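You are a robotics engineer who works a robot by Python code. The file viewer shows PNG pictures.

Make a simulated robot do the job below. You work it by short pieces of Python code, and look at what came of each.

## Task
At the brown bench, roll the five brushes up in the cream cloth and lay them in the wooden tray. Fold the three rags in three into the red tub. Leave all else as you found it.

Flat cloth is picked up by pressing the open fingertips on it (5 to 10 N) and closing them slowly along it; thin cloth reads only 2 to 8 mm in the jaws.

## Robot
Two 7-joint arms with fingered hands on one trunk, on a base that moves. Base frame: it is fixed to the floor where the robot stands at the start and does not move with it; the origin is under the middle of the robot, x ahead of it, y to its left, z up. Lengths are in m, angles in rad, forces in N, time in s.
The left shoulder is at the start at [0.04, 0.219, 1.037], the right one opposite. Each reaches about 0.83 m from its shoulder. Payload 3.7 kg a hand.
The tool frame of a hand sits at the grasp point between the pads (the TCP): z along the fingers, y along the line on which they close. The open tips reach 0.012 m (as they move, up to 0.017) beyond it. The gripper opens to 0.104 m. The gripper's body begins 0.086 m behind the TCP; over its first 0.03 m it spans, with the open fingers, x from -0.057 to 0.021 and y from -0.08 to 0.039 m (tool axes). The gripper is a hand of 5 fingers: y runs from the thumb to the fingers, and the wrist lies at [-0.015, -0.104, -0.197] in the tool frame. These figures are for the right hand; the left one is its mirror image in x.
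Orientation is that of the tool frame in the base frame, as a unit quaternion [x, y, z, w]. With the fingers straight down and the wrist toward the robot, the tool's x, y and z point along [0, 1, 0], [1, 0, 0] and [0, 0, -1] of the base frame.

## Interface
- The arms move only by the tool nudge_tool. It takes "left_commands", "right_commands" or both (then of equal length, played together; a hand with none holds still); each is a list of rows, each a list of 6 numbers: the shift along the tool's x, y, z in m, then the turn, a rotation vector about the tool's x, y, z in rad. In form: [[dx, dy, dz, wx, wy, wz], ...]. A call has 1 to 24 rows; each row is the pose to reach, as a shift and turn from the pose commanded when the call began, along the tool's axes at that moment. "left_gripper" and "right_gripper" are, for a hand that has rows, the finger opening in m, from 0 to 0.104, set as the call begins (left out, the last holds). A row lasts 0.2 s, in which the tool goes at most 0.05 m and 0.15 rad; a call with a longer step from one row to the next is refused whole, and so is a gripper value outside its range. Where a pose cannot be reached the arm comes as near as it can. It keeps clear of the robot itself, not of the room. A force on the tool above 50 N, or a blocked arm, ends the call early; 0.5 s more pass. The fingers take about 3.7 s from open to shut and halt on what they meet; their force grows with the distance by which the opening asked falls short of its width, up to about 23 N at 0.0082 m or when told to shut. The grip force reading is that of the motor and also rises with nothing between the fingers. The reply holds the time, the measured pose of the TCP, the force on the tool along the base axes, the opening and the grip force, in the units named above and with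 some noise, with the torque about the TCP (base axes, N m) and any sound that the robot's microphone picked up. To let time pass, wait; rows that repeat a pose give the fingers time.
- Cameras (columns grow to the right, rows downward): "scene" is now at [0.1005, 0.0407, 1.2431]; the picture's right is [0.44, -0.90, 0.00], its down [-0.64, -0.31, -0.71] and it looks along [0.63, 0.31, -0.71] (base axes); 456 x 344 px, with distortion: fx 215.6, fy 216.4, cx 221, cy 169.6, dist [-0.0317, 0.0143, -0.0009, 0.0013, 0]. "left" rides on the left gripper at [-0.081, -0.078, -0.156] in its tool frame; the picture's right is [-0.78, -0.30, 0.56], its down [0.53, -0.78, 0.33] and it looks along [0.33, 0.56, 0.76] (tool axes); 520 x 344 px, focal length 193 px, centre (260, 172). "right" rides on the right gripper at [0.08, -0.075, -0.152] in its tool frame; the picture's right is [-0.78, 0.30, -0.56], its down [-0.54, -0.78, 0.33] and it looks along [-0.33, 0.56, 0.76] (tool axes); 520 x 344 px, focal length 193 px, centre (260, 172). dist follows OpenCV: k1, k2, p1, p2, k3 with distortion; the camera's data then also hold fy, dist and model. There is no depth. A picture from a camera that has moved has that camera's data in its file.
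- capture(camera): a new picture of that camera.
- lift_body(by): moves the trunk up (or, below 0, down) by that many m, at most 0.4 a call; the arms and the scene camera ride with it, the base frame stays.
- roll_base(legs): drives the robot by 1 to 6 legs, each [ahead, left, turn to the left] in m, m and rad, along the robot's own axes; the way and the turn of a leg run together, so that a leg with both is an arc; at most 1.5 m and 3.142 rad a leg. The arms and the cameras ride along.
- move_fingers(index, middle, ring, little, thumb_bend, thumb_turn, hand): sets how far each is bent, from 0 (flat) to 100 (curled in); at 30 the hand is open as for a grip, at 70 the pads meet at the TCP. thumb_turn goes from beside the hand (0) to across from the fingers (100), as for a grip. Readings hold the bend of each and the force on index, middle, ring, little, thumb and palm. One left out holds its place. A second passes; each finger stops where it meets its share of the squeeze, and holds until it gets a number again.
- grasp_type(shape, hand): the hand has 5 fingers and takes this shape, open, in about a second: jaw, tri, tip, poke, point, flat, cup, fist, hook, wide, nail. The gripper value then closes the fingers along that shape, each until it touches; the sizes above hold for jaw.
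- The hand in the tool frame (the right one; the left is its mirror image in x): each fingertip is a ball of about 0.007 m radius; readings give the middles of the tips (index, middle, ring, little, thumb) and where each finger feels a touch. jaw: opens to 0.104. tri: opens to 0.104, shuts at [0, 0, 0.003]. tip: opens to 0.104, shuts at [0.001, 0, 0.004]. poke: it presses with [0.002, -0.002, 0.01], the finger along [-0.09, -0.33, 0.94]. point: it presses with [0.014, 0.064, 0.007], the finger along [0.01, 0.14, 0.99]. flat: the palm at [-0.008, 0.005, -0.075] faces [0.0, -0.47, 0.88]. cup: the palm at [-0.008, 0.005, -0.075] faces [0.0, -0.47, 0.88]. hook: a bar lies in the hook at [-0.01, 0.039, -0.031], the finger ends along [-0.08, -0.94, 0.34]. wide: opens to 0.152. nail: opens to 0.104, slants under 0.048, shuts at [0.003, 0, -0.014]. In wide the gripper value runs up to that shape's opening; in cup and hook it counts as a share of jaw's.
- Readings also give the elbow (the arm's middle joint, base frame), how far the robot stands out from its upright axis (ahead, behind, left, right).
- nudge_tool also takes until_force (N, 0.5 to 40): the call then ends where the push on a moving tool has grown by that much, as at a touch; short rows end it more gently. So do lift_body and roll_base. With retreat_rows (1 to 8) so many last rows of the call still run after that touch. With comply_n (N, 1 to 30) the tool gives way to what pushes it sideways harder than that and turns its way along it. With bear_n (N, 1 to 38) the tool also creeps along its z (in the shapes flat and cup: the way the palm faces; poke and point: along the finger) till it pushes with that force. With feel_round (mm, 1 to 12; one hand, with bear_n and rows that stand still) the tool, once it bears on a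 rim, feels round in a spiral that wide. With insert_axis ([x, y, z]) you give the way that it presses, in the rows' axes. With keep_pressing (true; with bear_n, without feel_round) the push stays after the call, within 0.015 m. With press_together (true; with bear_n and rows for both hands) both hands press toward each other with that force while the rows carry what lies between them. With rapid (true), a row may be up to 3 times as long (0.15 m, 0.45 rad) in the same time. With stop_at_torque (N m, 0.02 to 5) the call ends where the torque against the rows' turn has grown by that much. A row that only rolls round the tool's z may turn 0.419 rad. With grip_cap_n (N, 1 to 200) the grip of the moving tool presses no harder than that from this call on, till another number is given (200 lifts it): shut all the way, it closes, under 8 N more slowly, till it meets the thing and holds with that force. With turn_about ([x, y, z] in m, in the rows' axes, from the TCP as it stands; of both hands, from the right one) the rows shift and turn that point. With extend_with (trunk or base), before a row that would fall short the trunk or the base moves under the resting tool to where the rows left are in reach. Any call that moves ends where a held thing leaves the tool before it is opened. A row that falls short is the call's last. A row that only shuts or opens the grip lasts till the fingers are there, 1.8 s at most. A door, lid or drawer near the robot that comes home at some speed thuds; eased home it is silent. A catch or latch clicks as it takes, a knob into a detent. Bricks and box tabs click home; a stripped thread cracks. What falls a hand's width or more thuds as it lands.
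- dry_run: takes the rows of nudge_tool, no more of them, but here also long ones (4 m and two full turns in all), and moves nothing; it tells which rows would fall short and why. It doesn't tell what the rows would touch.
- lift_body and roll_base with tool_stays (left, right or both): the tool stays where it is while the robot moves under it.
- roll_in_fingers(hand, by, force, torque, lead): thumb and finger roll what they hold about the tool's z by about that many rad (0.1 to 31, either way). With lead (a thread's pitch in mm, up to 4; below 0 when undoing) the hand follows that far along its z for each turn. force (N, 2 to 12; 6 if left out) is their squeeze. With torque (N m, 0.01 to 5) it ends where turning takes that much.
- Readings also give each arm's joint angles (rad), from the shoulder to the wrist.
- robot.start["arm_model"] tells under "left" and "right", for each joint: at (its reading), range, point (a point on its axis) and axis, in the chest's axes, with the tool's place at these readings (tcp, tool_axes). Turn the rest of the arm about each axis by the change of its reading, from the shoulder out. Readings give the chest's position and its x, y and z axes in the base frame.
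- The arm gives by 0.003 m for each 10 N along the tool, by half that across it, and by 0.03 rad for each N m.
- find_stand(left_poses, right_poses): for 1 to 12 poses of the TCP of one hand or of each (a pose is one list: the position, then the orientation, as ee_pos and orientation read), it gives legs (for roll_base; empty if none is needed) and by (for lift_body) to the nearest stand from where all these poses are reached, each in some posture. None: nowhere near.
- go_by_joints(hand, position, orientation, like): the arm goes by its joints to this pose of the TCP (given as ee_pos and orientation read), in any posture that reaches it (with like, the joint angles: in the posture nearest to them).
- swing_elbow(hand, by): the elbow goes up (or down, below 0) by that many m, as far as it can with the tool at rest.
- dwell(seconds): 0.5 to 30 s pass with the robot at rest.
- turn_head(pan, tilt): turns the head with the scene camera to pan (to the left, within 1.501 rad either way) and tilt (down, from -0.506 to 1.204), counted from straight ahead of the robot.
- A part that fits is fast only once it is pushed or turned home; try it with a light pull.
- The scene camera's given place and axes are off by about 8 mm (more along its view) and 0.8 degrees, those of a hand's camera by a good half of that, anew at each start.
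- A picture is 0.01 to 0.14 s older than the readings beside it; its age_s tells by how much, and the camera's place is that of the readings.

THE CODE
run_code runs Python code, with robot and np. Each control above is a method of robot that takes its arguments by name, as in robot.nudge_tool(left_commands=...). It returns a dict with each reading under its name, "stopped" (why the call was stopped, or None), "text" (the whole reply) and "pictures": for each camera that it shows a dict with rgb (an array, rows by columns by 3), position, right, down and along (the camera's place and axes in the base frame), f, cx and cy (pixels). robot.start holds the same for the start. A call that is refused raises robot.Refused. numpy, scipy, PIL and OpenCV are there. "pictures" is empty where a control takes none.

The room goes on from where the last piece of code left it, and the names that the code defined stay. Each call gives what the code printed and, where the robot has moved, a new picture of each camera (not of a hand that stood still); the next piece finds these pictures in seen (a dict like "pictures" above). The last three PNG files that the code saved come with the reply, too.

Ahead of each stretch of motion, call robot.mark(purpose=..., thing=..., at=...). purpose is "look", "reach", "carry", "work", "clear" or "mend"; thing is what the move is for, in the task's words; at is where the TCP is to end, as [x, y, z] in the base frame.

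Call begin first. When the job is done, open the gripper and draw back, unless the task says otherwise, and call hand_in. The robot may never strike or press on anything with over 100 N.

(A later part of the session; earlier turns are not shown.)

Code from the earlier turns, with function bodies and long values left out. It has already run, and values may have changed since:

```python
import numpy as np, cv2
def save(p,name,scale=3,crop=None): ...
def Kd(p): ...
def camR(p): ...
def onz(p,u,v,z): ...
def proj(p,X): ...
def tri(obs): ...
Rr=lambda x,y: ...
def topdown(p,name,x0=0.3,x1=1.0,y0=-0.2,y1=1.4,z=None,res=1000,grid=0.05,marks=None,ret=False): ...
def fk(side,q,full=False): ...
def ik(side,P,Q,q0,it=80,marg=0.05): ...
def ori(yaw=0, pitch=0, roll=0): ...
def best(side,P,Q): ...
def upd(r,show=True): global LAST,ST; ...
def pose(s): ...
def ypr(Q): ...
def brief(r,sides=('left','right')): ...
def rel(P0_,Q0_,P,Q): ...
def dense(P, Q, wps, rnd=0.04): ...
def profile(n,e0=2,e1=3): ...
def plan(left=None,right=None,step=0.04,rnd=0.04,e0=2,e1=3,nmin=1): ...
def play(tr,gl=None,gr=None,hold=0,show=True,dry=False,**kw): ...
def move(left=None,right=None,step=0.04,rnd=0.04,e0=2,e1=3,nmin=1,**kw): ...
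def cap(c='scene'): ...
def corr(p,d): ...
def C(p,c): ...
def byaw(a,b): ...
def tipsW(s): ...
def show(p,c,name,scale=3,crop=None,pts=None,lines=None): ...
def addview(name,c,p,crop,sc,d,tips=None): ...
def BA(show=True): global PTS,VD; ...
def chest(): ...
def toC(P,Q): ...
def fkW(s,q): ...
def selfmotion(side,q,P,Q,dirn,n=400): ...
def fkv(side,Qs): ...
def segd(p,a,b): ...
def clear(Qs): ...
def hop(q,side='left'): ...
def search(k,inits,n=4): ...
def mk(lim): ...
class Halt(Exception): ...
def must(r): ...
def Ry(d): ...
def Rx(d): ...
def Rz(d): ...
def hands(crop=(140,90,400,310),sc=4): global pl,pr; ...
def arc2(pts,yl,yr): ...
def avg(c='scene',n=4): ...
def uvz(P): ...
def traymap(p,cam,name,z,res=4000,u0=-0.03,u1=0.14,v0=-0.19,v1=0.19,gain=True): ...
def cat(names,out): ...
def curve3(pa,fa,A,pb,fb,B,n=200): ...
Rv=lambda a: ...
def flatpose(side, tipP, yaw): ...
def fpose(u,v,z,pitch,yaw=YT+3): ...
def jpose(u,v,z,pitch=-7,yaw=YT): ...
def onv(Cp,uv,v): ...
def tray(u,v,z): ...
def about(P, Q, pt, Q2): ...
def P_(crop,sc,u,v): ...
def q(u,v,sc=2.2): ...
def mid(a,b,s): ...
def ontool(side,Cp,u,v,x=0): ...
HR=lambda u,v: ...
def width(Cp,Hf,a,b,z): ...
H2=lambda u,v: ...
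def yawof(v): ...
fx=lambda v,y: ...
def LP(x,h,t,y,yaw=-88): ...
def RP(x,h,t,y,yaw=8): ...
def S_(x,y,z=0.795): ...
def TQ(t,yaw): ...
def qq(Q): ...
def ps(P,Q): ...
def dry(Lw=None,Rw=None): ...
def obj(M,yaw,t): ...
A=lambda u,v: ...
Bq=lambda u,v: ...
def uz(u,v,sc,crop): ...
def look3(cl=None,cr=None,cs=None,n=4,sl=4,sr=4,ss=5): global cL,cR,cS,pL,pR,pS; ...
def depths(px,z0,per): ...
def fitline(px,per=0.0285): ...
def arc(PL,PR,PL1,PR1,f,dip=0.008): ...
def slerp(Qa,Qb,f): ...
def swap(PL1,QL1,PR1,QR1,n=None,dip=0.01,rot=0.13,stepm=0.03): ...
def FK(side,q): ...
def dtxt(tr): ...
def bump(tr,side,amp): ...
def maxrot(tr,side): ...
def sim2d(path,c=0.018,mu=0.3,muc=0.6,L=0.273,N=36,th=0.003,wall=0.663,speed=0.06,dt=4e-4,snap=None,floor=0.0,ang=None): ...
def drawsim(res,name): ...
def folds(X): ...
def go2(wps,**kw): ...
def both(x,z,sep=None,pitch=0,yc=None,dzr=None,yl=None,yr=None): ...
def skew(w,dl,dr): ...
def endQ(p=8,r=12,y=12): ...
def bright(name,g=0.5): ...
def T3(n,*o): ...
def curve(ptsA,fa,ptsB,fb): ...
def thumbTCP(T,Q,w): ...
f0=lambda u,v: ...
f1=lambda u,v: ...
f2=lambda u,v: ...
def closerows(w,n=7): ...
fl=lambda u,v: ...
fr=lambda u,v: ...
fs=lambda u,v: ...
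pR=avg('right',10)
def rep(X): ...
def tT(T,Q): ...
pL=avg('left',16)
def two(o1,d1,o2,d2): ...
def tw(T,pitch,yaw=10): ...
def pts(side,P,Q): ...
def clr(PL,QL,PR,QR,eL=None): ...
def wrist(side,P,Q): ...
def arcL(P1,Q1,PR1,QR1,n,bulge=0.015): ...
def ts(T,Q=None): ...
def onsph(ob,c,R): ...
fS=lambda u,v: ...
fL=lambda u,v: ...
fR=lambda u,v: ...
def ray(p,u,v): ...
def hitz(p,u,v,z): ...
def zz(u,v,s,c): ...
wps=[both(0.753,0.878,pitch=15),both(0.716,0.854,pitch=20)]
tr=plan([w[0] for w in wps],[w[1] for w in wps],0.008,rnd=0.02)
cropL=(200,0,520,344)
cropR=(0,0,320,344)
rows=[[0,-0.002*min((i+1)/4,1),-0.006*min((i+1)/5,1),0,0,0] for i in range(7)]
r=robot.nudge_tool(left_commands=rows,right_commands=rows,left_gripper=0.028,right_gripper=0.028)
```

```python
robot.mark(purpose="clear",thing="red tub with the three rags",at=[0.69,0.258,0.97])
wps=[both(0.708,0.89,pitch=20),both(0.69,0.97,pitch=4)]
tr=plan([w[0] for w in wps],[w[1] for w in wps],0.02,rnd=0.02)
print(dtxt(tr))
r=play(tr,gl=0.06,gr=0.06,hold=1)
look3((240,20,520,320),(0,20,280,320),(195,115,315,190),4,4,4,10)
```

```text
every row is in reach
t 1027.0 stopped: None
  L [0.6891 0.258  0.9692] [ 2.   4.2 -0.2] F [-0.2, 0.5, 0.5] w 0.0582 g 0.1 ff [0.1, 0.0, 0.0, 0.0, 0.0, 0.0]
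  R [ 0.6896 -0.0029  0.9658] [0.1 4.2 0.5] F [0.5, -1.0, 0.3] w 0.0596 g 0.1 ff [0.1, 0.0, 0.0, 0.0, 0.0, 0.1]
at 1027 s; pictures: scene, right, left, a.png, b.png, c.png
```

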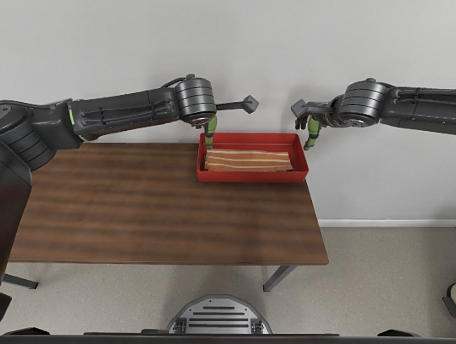

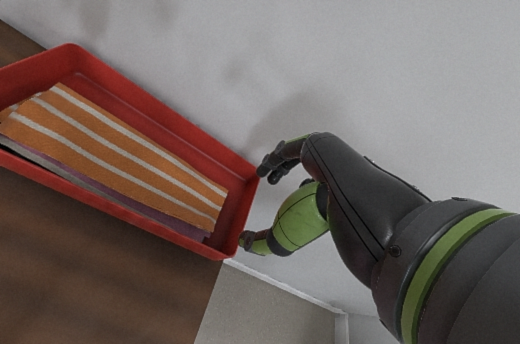

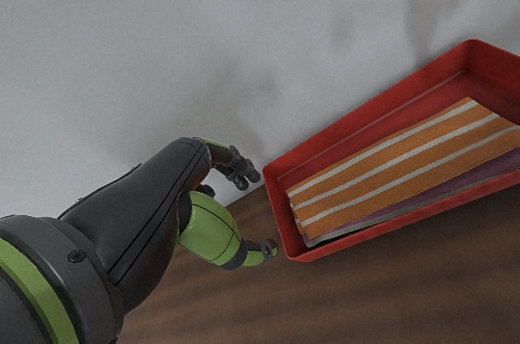

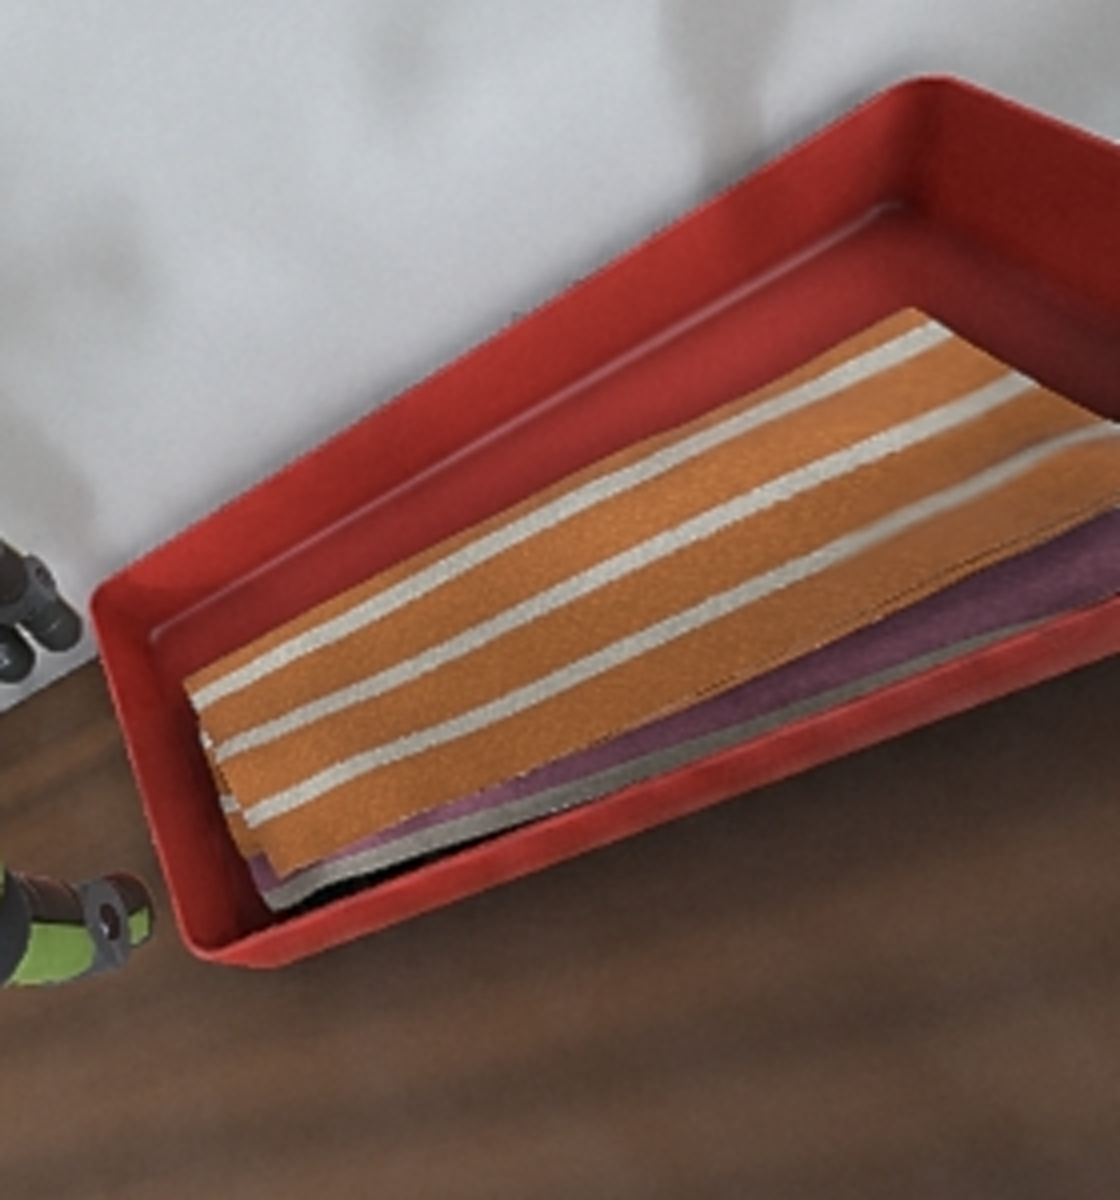

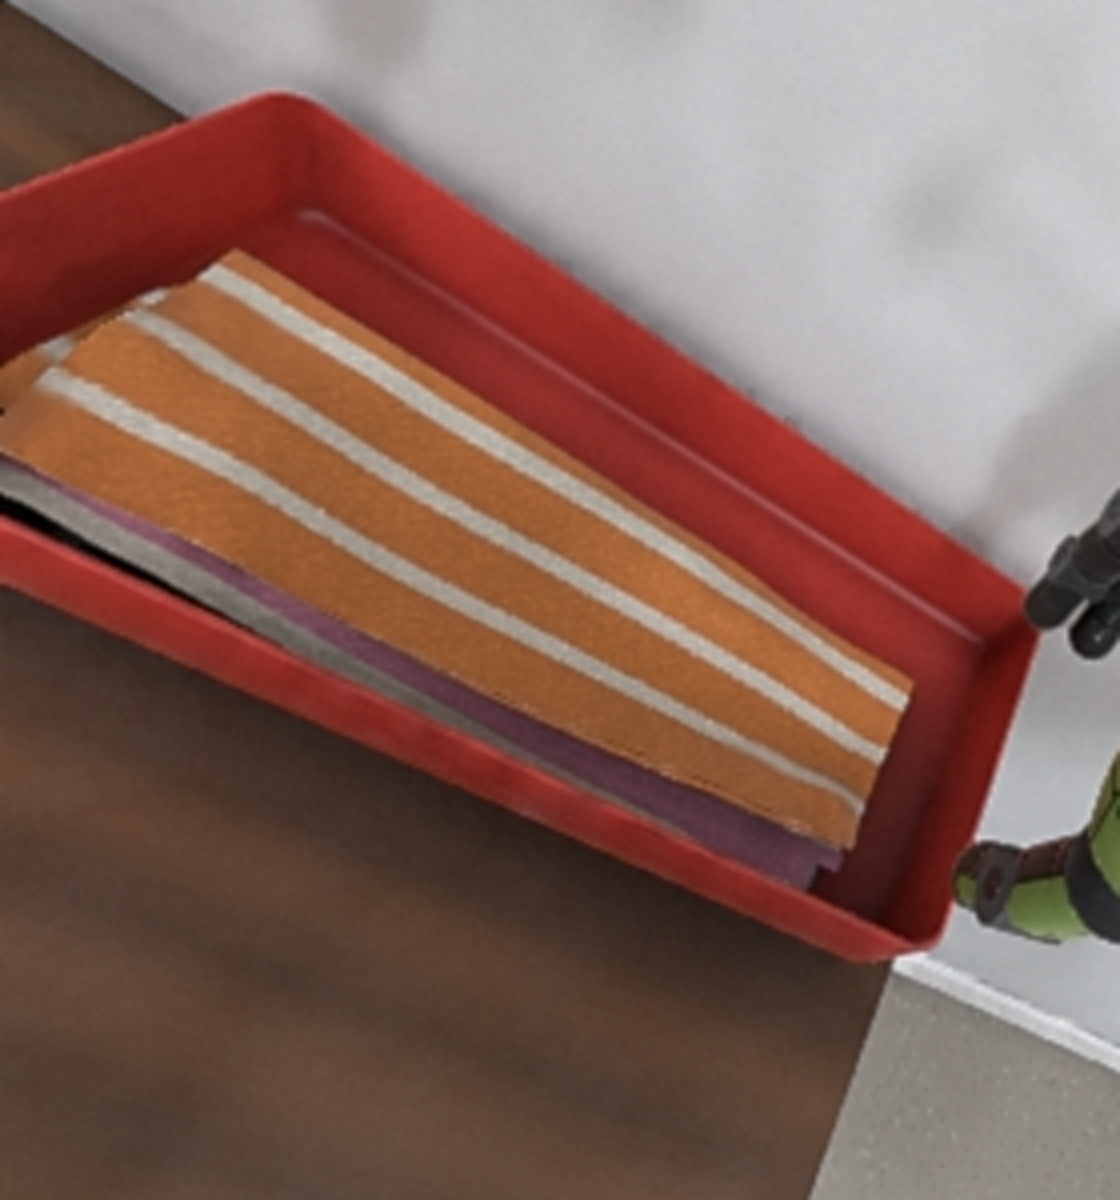

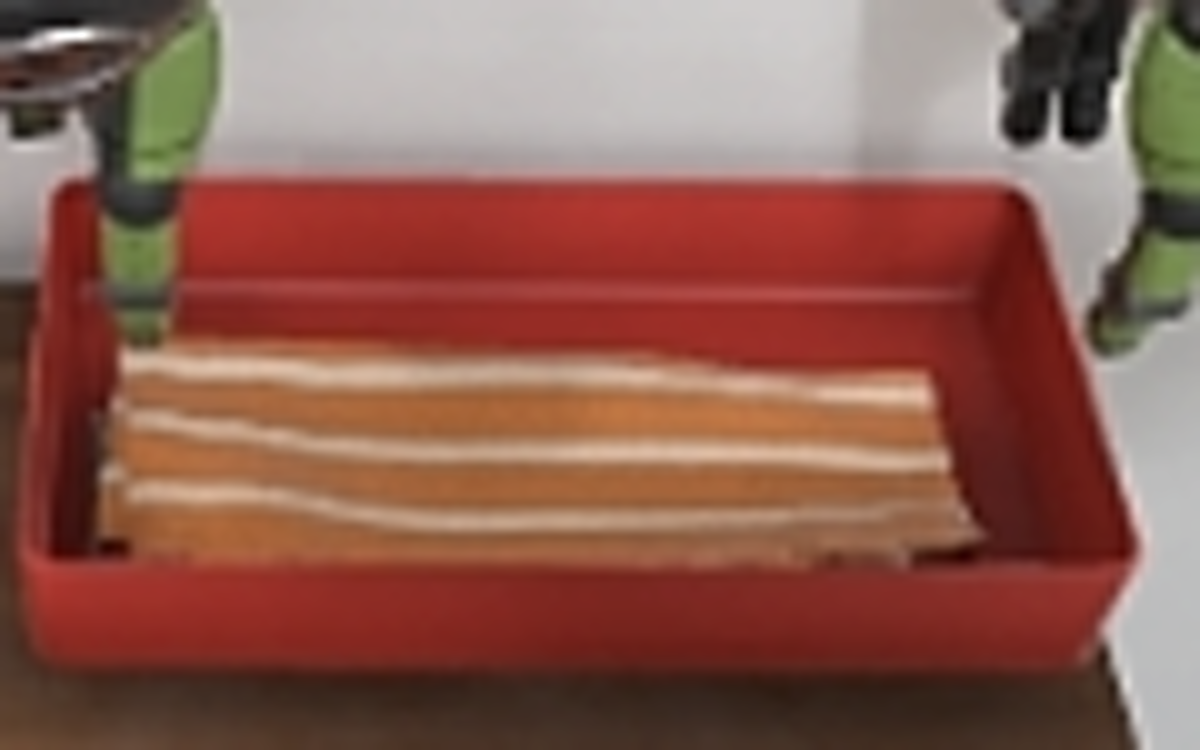

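```python
cropL=(240,20,520,320); cropR=(0,20,280,320)
def tri2(a,b):
    (o1,d1),(o2,d2)=a,b
    A=np.stack([d1,-d2],1); t=np.linalg.lstsq(A,o2-o1,rcond=None)[0]
    p1=o1+d1*t[0]; p2=o2+d2*t[1]
    return np.round((p1+p2)/2,3), round(float(np.linalg.norm(p1-p2)),4)
pairs=dict(farL=((185,680),(237,250)),farR=((912,308),(912,686)),s1L=((248,820),(40,380)),s2R=((1032,380),(886,757)),s2L=((218,757),(122,312)))
for k,(a,b) in pairs.items():
    print(k,tri2(ray(pL,*zz(*a,4,cropL)),ray(pR,*zz(*b,4,cropR))))
print('hem L corner',np.round(hitz(pL,*zz(280,877,4,cropL),0.81),3))
print('hem R corner',np.round(hitz(pR,*zz(852,848,4,cropR),0.80),3))
from PIL import Image
im=robot.start['pictures']['scene']['rgb']
Image.fromarray(im).resize((im.shape[1]*3,im.shape[0]*3),Image.LANCZOS).save('a.png')
print({k:v for k,v in robot.start.items() if k not in ('pictures','arm_model','text')}.keys())
print(robot.start['text'][:1500])
```

```text
farL (array([0.813, 0.298, 0.77 ]), 0.0011)
farR (array([ 0.786, -0.016,  0.793]), 0.0039)
s1L (array([0.733, 0.295, 0.764]), 0.0033)
s2R (array([ 0.745, -0.018,  0.793]), 0.0093)
s2L (array([0.763, 0.294, 0.775]), 0.0029)
hem L corner [0.688 0.275 0.81 ]
hem R corner [ 0.705 -0.019  0.8  ]
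dict_keys(['stopped', 'time_s', 'left_ee_pos', 'left_orientation', 'left_wrist_force', 'left_ft_torque', 'left_width', 'left_grasp_force', 'left_shape', 'left_bend', 'left_finger forces', 'left_fingertips', 'left_joint angles', 'left_elbow', 'right_ee_pos', 'right_orientation', 'right_wrist_force', 'right_ft_torque', 'right_width', 'right_grasp_force', 'right_shape', 'right_bend', 'right_finger forces', 'right_fingertips', 'right_joint angles', 'right_elbow', 'trunk travel left (down, up)', 'robot x, y, heading', 'stands out', 'chest position', 'chest axes', 'head pan, tilt'])
time_s: 0.0
left_ee_pos: [0.1245, 0.4732, 0.9584]
left_orientation: [0.706, 0.708, -0.001, 0.002]
left_wrist_force: [0.0, 0.0, 0.0]
left_ft_torque: [0.0, 0.0, 0.0]
left_width: 0.1036
left_grasp_force: 0.0
left_shape: jaw
left_bend: [30.0, 30.0, 30.0, 30.0, 30.0, 97.0]
left_finger forces: [0.0, 0.0, 0.0, 0.0, 0.1, 0.0]
left_fingertips: [[-0.0063, 0.0581, 0.0028], [0.0104, 0.059, 0.0037], [0.0279, 0.0594, -0.0002], [0.0429, 0.0574, -0.019], [0.0, -0.0587, 0.0023]]
left_joint angles: [2.508, 0.236, 1.222, 2.269, 1.176, 1.597, 0.586]
left_elbow: [0.2151, 0.3121, 1.286]
right_ee_pos: [0.4213, 0.033, 1.0146]
right_orientation: [0.709, 0.705, -0.003, -0.002]
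right_wrist_force: [0.0, 0.0, 0.0]
right_ft_torque: [0.0, 0.0, 0.0]
right_width: 0.1036
right_grasp_force: 0.0
right_shape: jaw
right_bend: [30.0, 30.0, 30.0, 30.0, 30.0, 97.0]
right_finger forces: [0.0, 0.1, 0.0, 0.0, 0.0, 0.1]
right_fingertips: [[0.0066, 0.0586, 0.003], [-0.0107, 0.059, 0.0045], [-0.0274, 0.0584, -0.0003], [-0.0426, 0.0563, -0.0198], [0.0003, -0.0593, 0.0022]]
right_joint angles: [2.011, 0.234, -1.435, 1.826, 1.403, -1.707, 1.571]
right_elbow: [0.3221, -0.2729, 1.1729]
trunk travel left (down, up): [-0.274, 0.197]
robot x, y, heading: [-0.0021, 0.0016, 0.001]
stands out: [0.5, 0.41, 0.54, 0.33]
chest position: [0.0005, 0.0015, 1.0368]
chest axes: [[1.0, 0.0, -0.0006], [0.0, 1.0, -0.0014], [0.0006, 0.0014, 1.0]]
head pan, tilt: [0.454, 0.787]
at 1027 s; pictures: a.png
```

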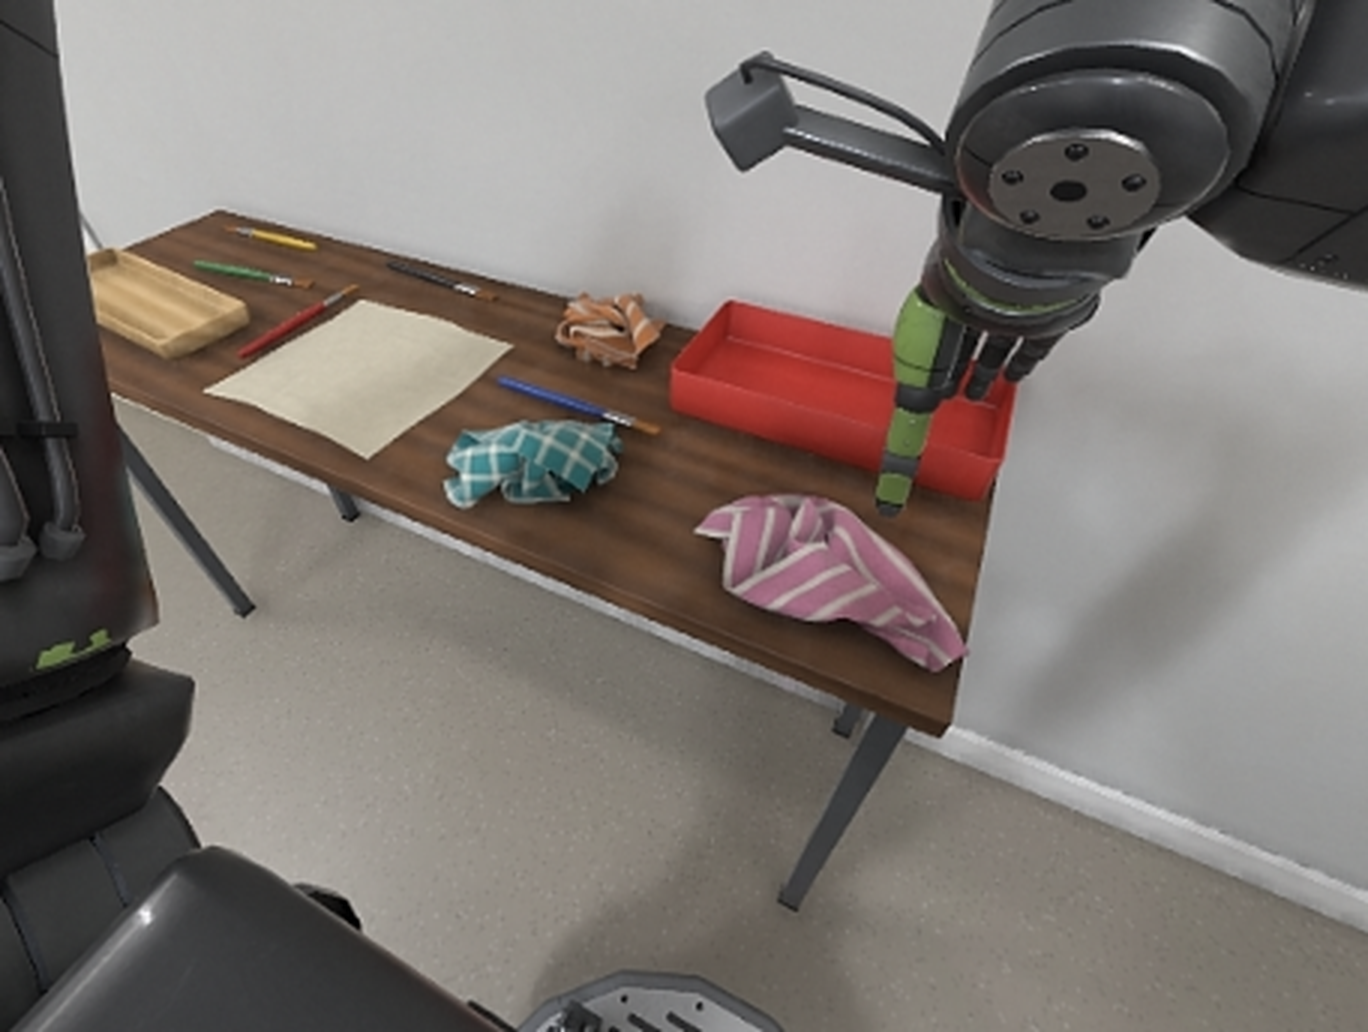

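```python
for k in ('left_elbow','right_elbow','chest position','robot x, y, heading','stands out','left_joint angles','head pan, tilt'):
    print(k,r[k])
p=robot.capture(camera='scene')['pictures']['scene']
print(p['position'])
C=np.array(p['position']); sh=np.array([0.188,0.451,1.178]); el=np.array(r['left_elbow'])
def segd(a,b,c,d):
    s=np.linspace(0,1,80)[:,None]
    A=a+s*(b-a); B=c+s*(d-c)
    return np.min(np.linalg.norm(A[:,None]-B[None],axis=2))
for y in (0.92,1.1,1.27):
    print(y,segd(C,np.array([0.52,y,0.81]),sh,el))
```

```text
left_elbow [0.486, 0.553, 1.1477]
right_elbow [0.383, -0.2309, 1.24]
chest position [0.1505, 0.2304, 1.1791]
robot x, y, heading [0.1498, 0.2338, 0.005]
stands out [0.61, 0.33, 0.38, 0.54]
left_joint angles [1.461, 0.389, -1.499, 1.756, 0.766, -1.487, 1.412]
head pan, tilt [0.0, 0.901]
[0.253  0.2303 1.3756]
0.92 0.01080613309273395
1.1 0.03000759776673528
1.27 0.057566518138369584
at 1027 s; pictures: none, as the robot has not moved
```

```python
robot.mark(purpose="clear",thing="red tub with the three rags: draw the open hands back",at=[0.61,0.258,0.99])
wps=[both(0.61,0.99,pitch=22)]
tr=plan([w[0] for w in wps],[w[1] for w in wps],0.015,rnd=0.02)
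print(dtxt(tr))
r=play(tr,gl=0.104,gr=0.104,hold=1)
print(r['left_elbow'])
C=np.array([0.22,0.32,1.40]); el=np.array(r['left_elbow'])
for y in (0.92,1.1,1.27):
    print(y,segd(C,np.array([0.52,y,0.81]),sh,el))
robot.mark(purpose="look",thing="the roll of brushes in the wooden tray",at=[0.61,0.258,0.99])
r=robot.turn_head(pan=0.95,tilt=0.65)
p=robot.capture(camera='scene')['pictures']['scene']; print(p['position'])
im=p['rgb']
Image.fromarray(im).resize((im.shape[1]*3,im.shape[0]*3),Image.LANCZOS).save('a.png')
```

```text
every row is in reach
t 1029.2 stopped: None
  L [0.6103 0.2579 0.9909] [ 1.8 22.  -1. ] F [0.0, 0.1, 0.7] w 0.103 g 0.1 ff [0.0, 0.1, 0.0, 0.0, 0.0, 0.1]
  R [ 0.6096 -0.0036  0.9854] [-0.4 22.  -0.1] F [1.0, -1.2, 0.8] w 0.0976 g 0.1 ff [0.1, 0.1, 0.0, 0.0, 0.0, 0.1]
[0.483, 0.5611, 1.142]
0.92 0.04162376138237297
1.1 0.08209312743380844
1.27 0.1093294127850318
[0.225  0.3075 1.3978]
at 1031 s; pictures: scene, right, left, a.png
```

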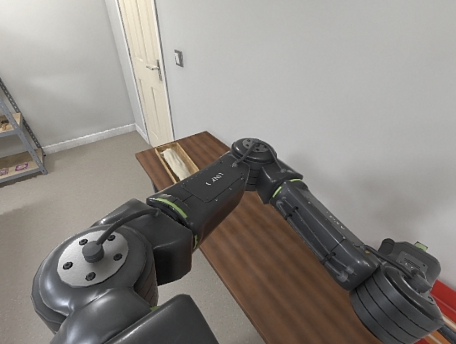

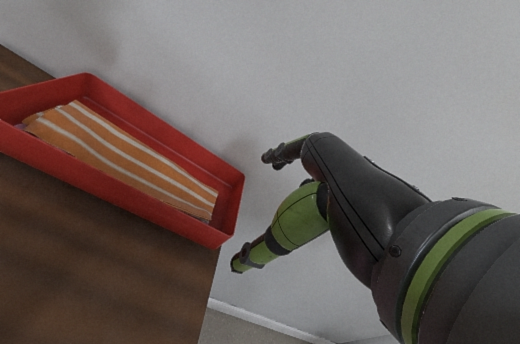

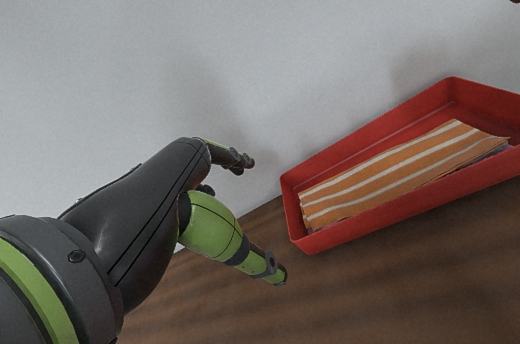

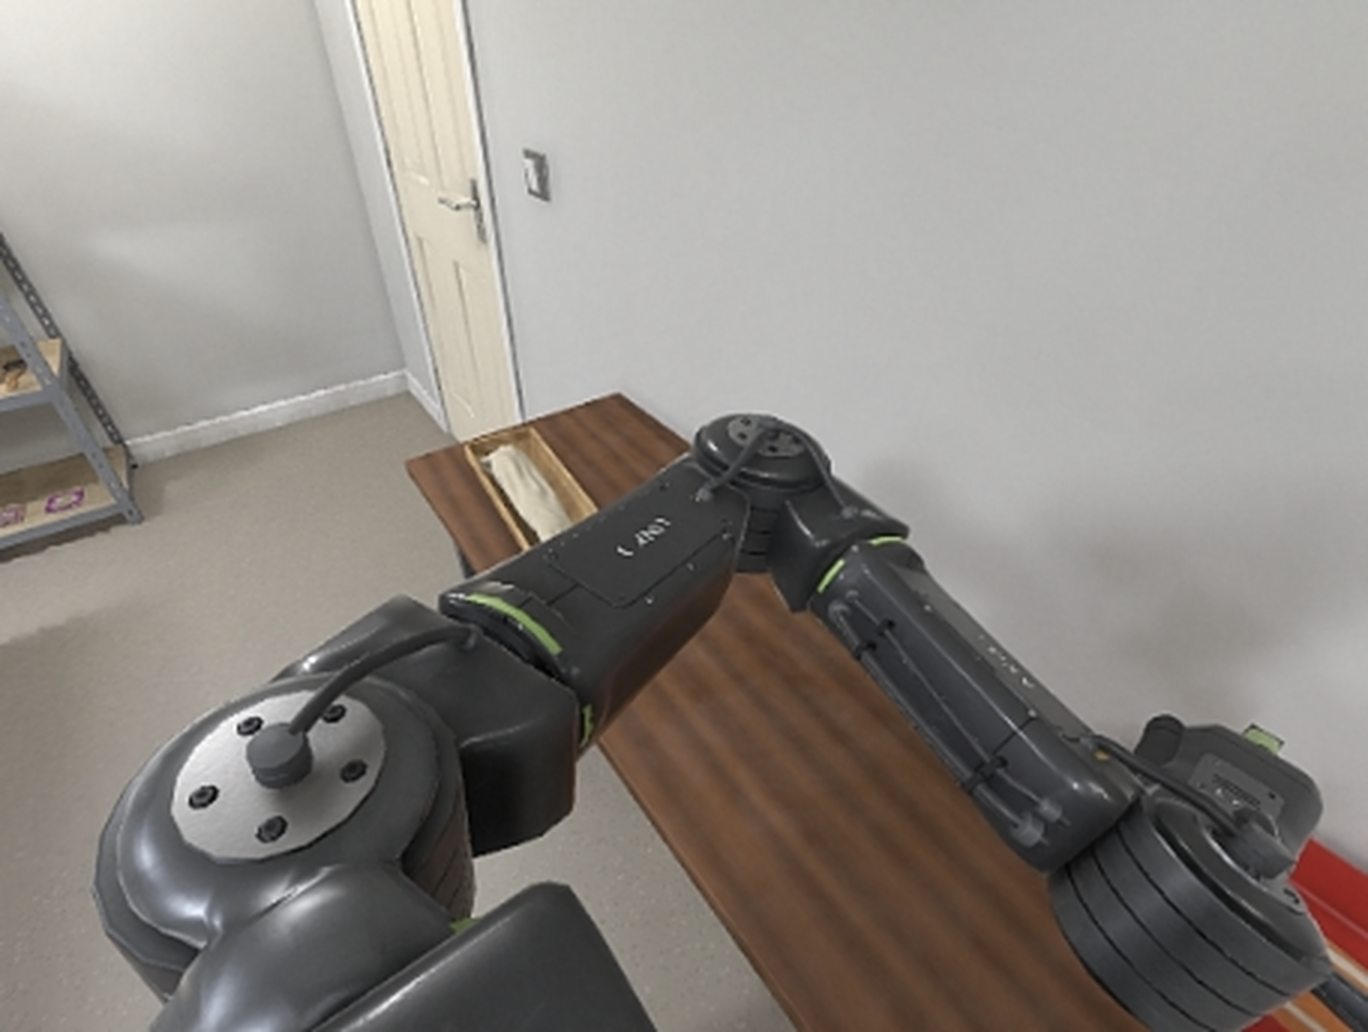

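```python
import cv2
ims=[robot.capture(camera='scene')['pictures']['scene'] for _ in range(5)]
p=ims[0]
avg=np.mean([q['rgb'].astype(float) for q in ims],0).astype(np.uint8)
crop=(135,125,225,200)
Image.fromarray(avg).crop(crop).resize((90*12,75*12),Image.BICUBIC).save('a.png')
p0=robot.start['pictures']['scene']
# top-down views of the tray area, start and now, at rim height
def td(p,rgb,z,x0=0.38,x1=0.86,y0=0.75,y1=1.40,s=1200):
    xs=np.linspace(x1,x0,int((x1-x0)*s)); ys=np.linspace(y1,y0,int((y1-y0)*s))
    X,Y=np.meshgrid(xs,ys,indexing='ij')
    D=np.stack([X,Y,np.full_like(X,z)],-1)-np.array(p['position'])
    a=D@np.array(p['along']); xn=D@np.array(p['right'])/a; yn=D@np.array(p['down'])/a
    k1,k2,p1,p2,k3=[-0.0317,0.0143,-0.0009,0.0013,0]
    r2=xn*xn+yn*yn; f=1+k1*r2+k2*r2*r2
    xd=xn*f+2*p1*xn*yn+p2*(r2+2*xn*xn); yd=yn*f+p1*(r2+2*yn*yn)+2*p2*xn*yn
    out=cv2.remap(rgb,(215.6*xd+221).astype(np.float32),(216.4*yd+169.6).astype(np.float32),cv2.INTER_CUBIC)
    for x in np.arange(0.4,0.86,0.05):
        v=int((x1-x)*s); cv2.line(out,(0,v),(out.shape[1],v),(0,255,255),1); cv2.putText(out,'%.2f'%x,(2,v-2),0,0.4,(255,255,0))
    for y in np.arange(0.8,1.4,0.05):
        u=int((y1-y)*s); cv2.line(out,(u,0),(u,out.shape[0]),(0,255,255),1); cv2.putText(out,'%.2f'%y,(u+2,12),0,0.4,(255,255,0))
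    return out
Image.fromarray(np.vstack([td(p0,p0['rgb'],0.81),td(p,avg,0.81)])).save('b.png')
```

```text
at 1035 s; pictures: a.png, b.png
```

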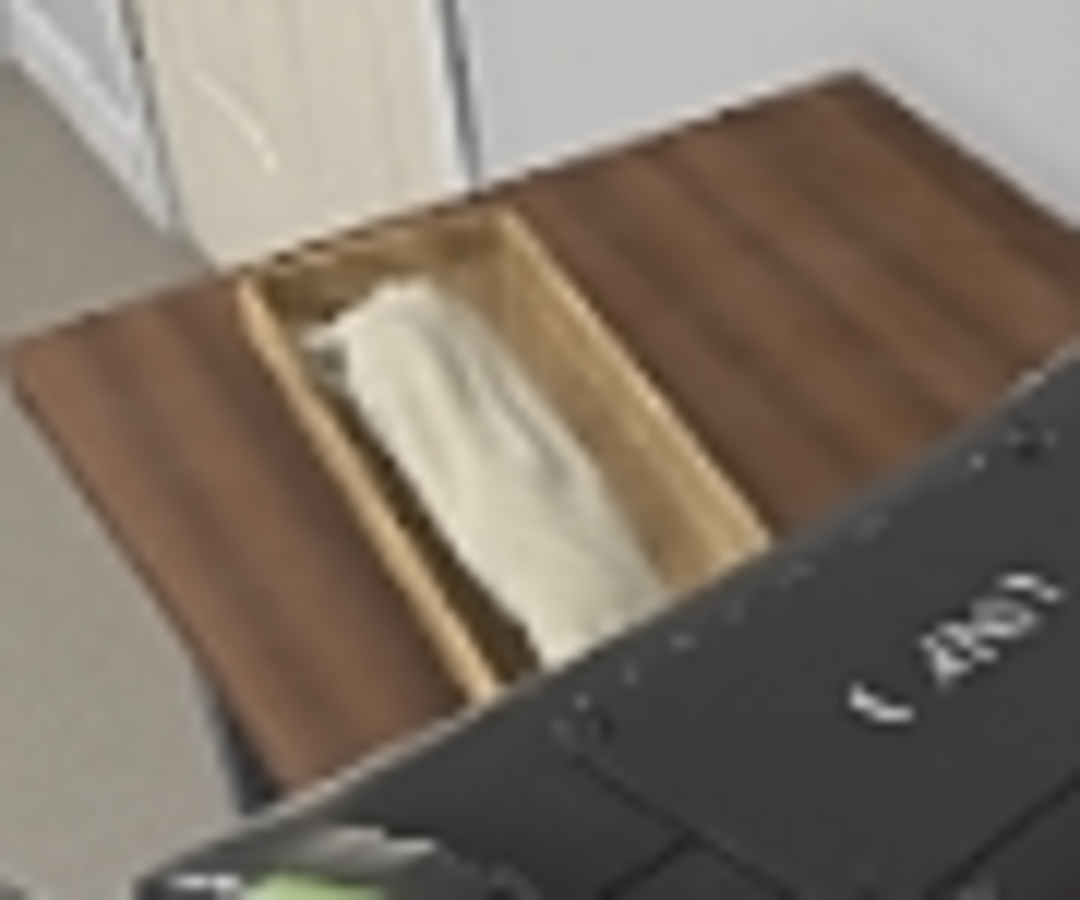

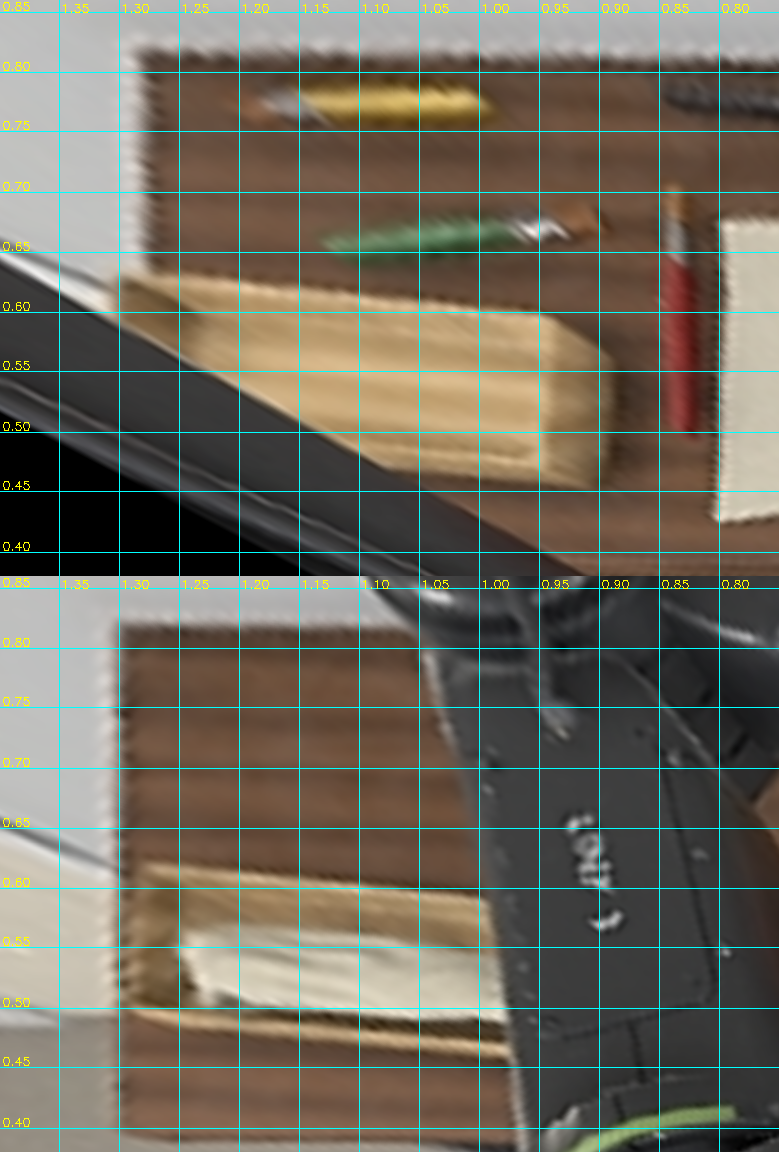

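Request:
hand_in()

```text
Handed in.
```

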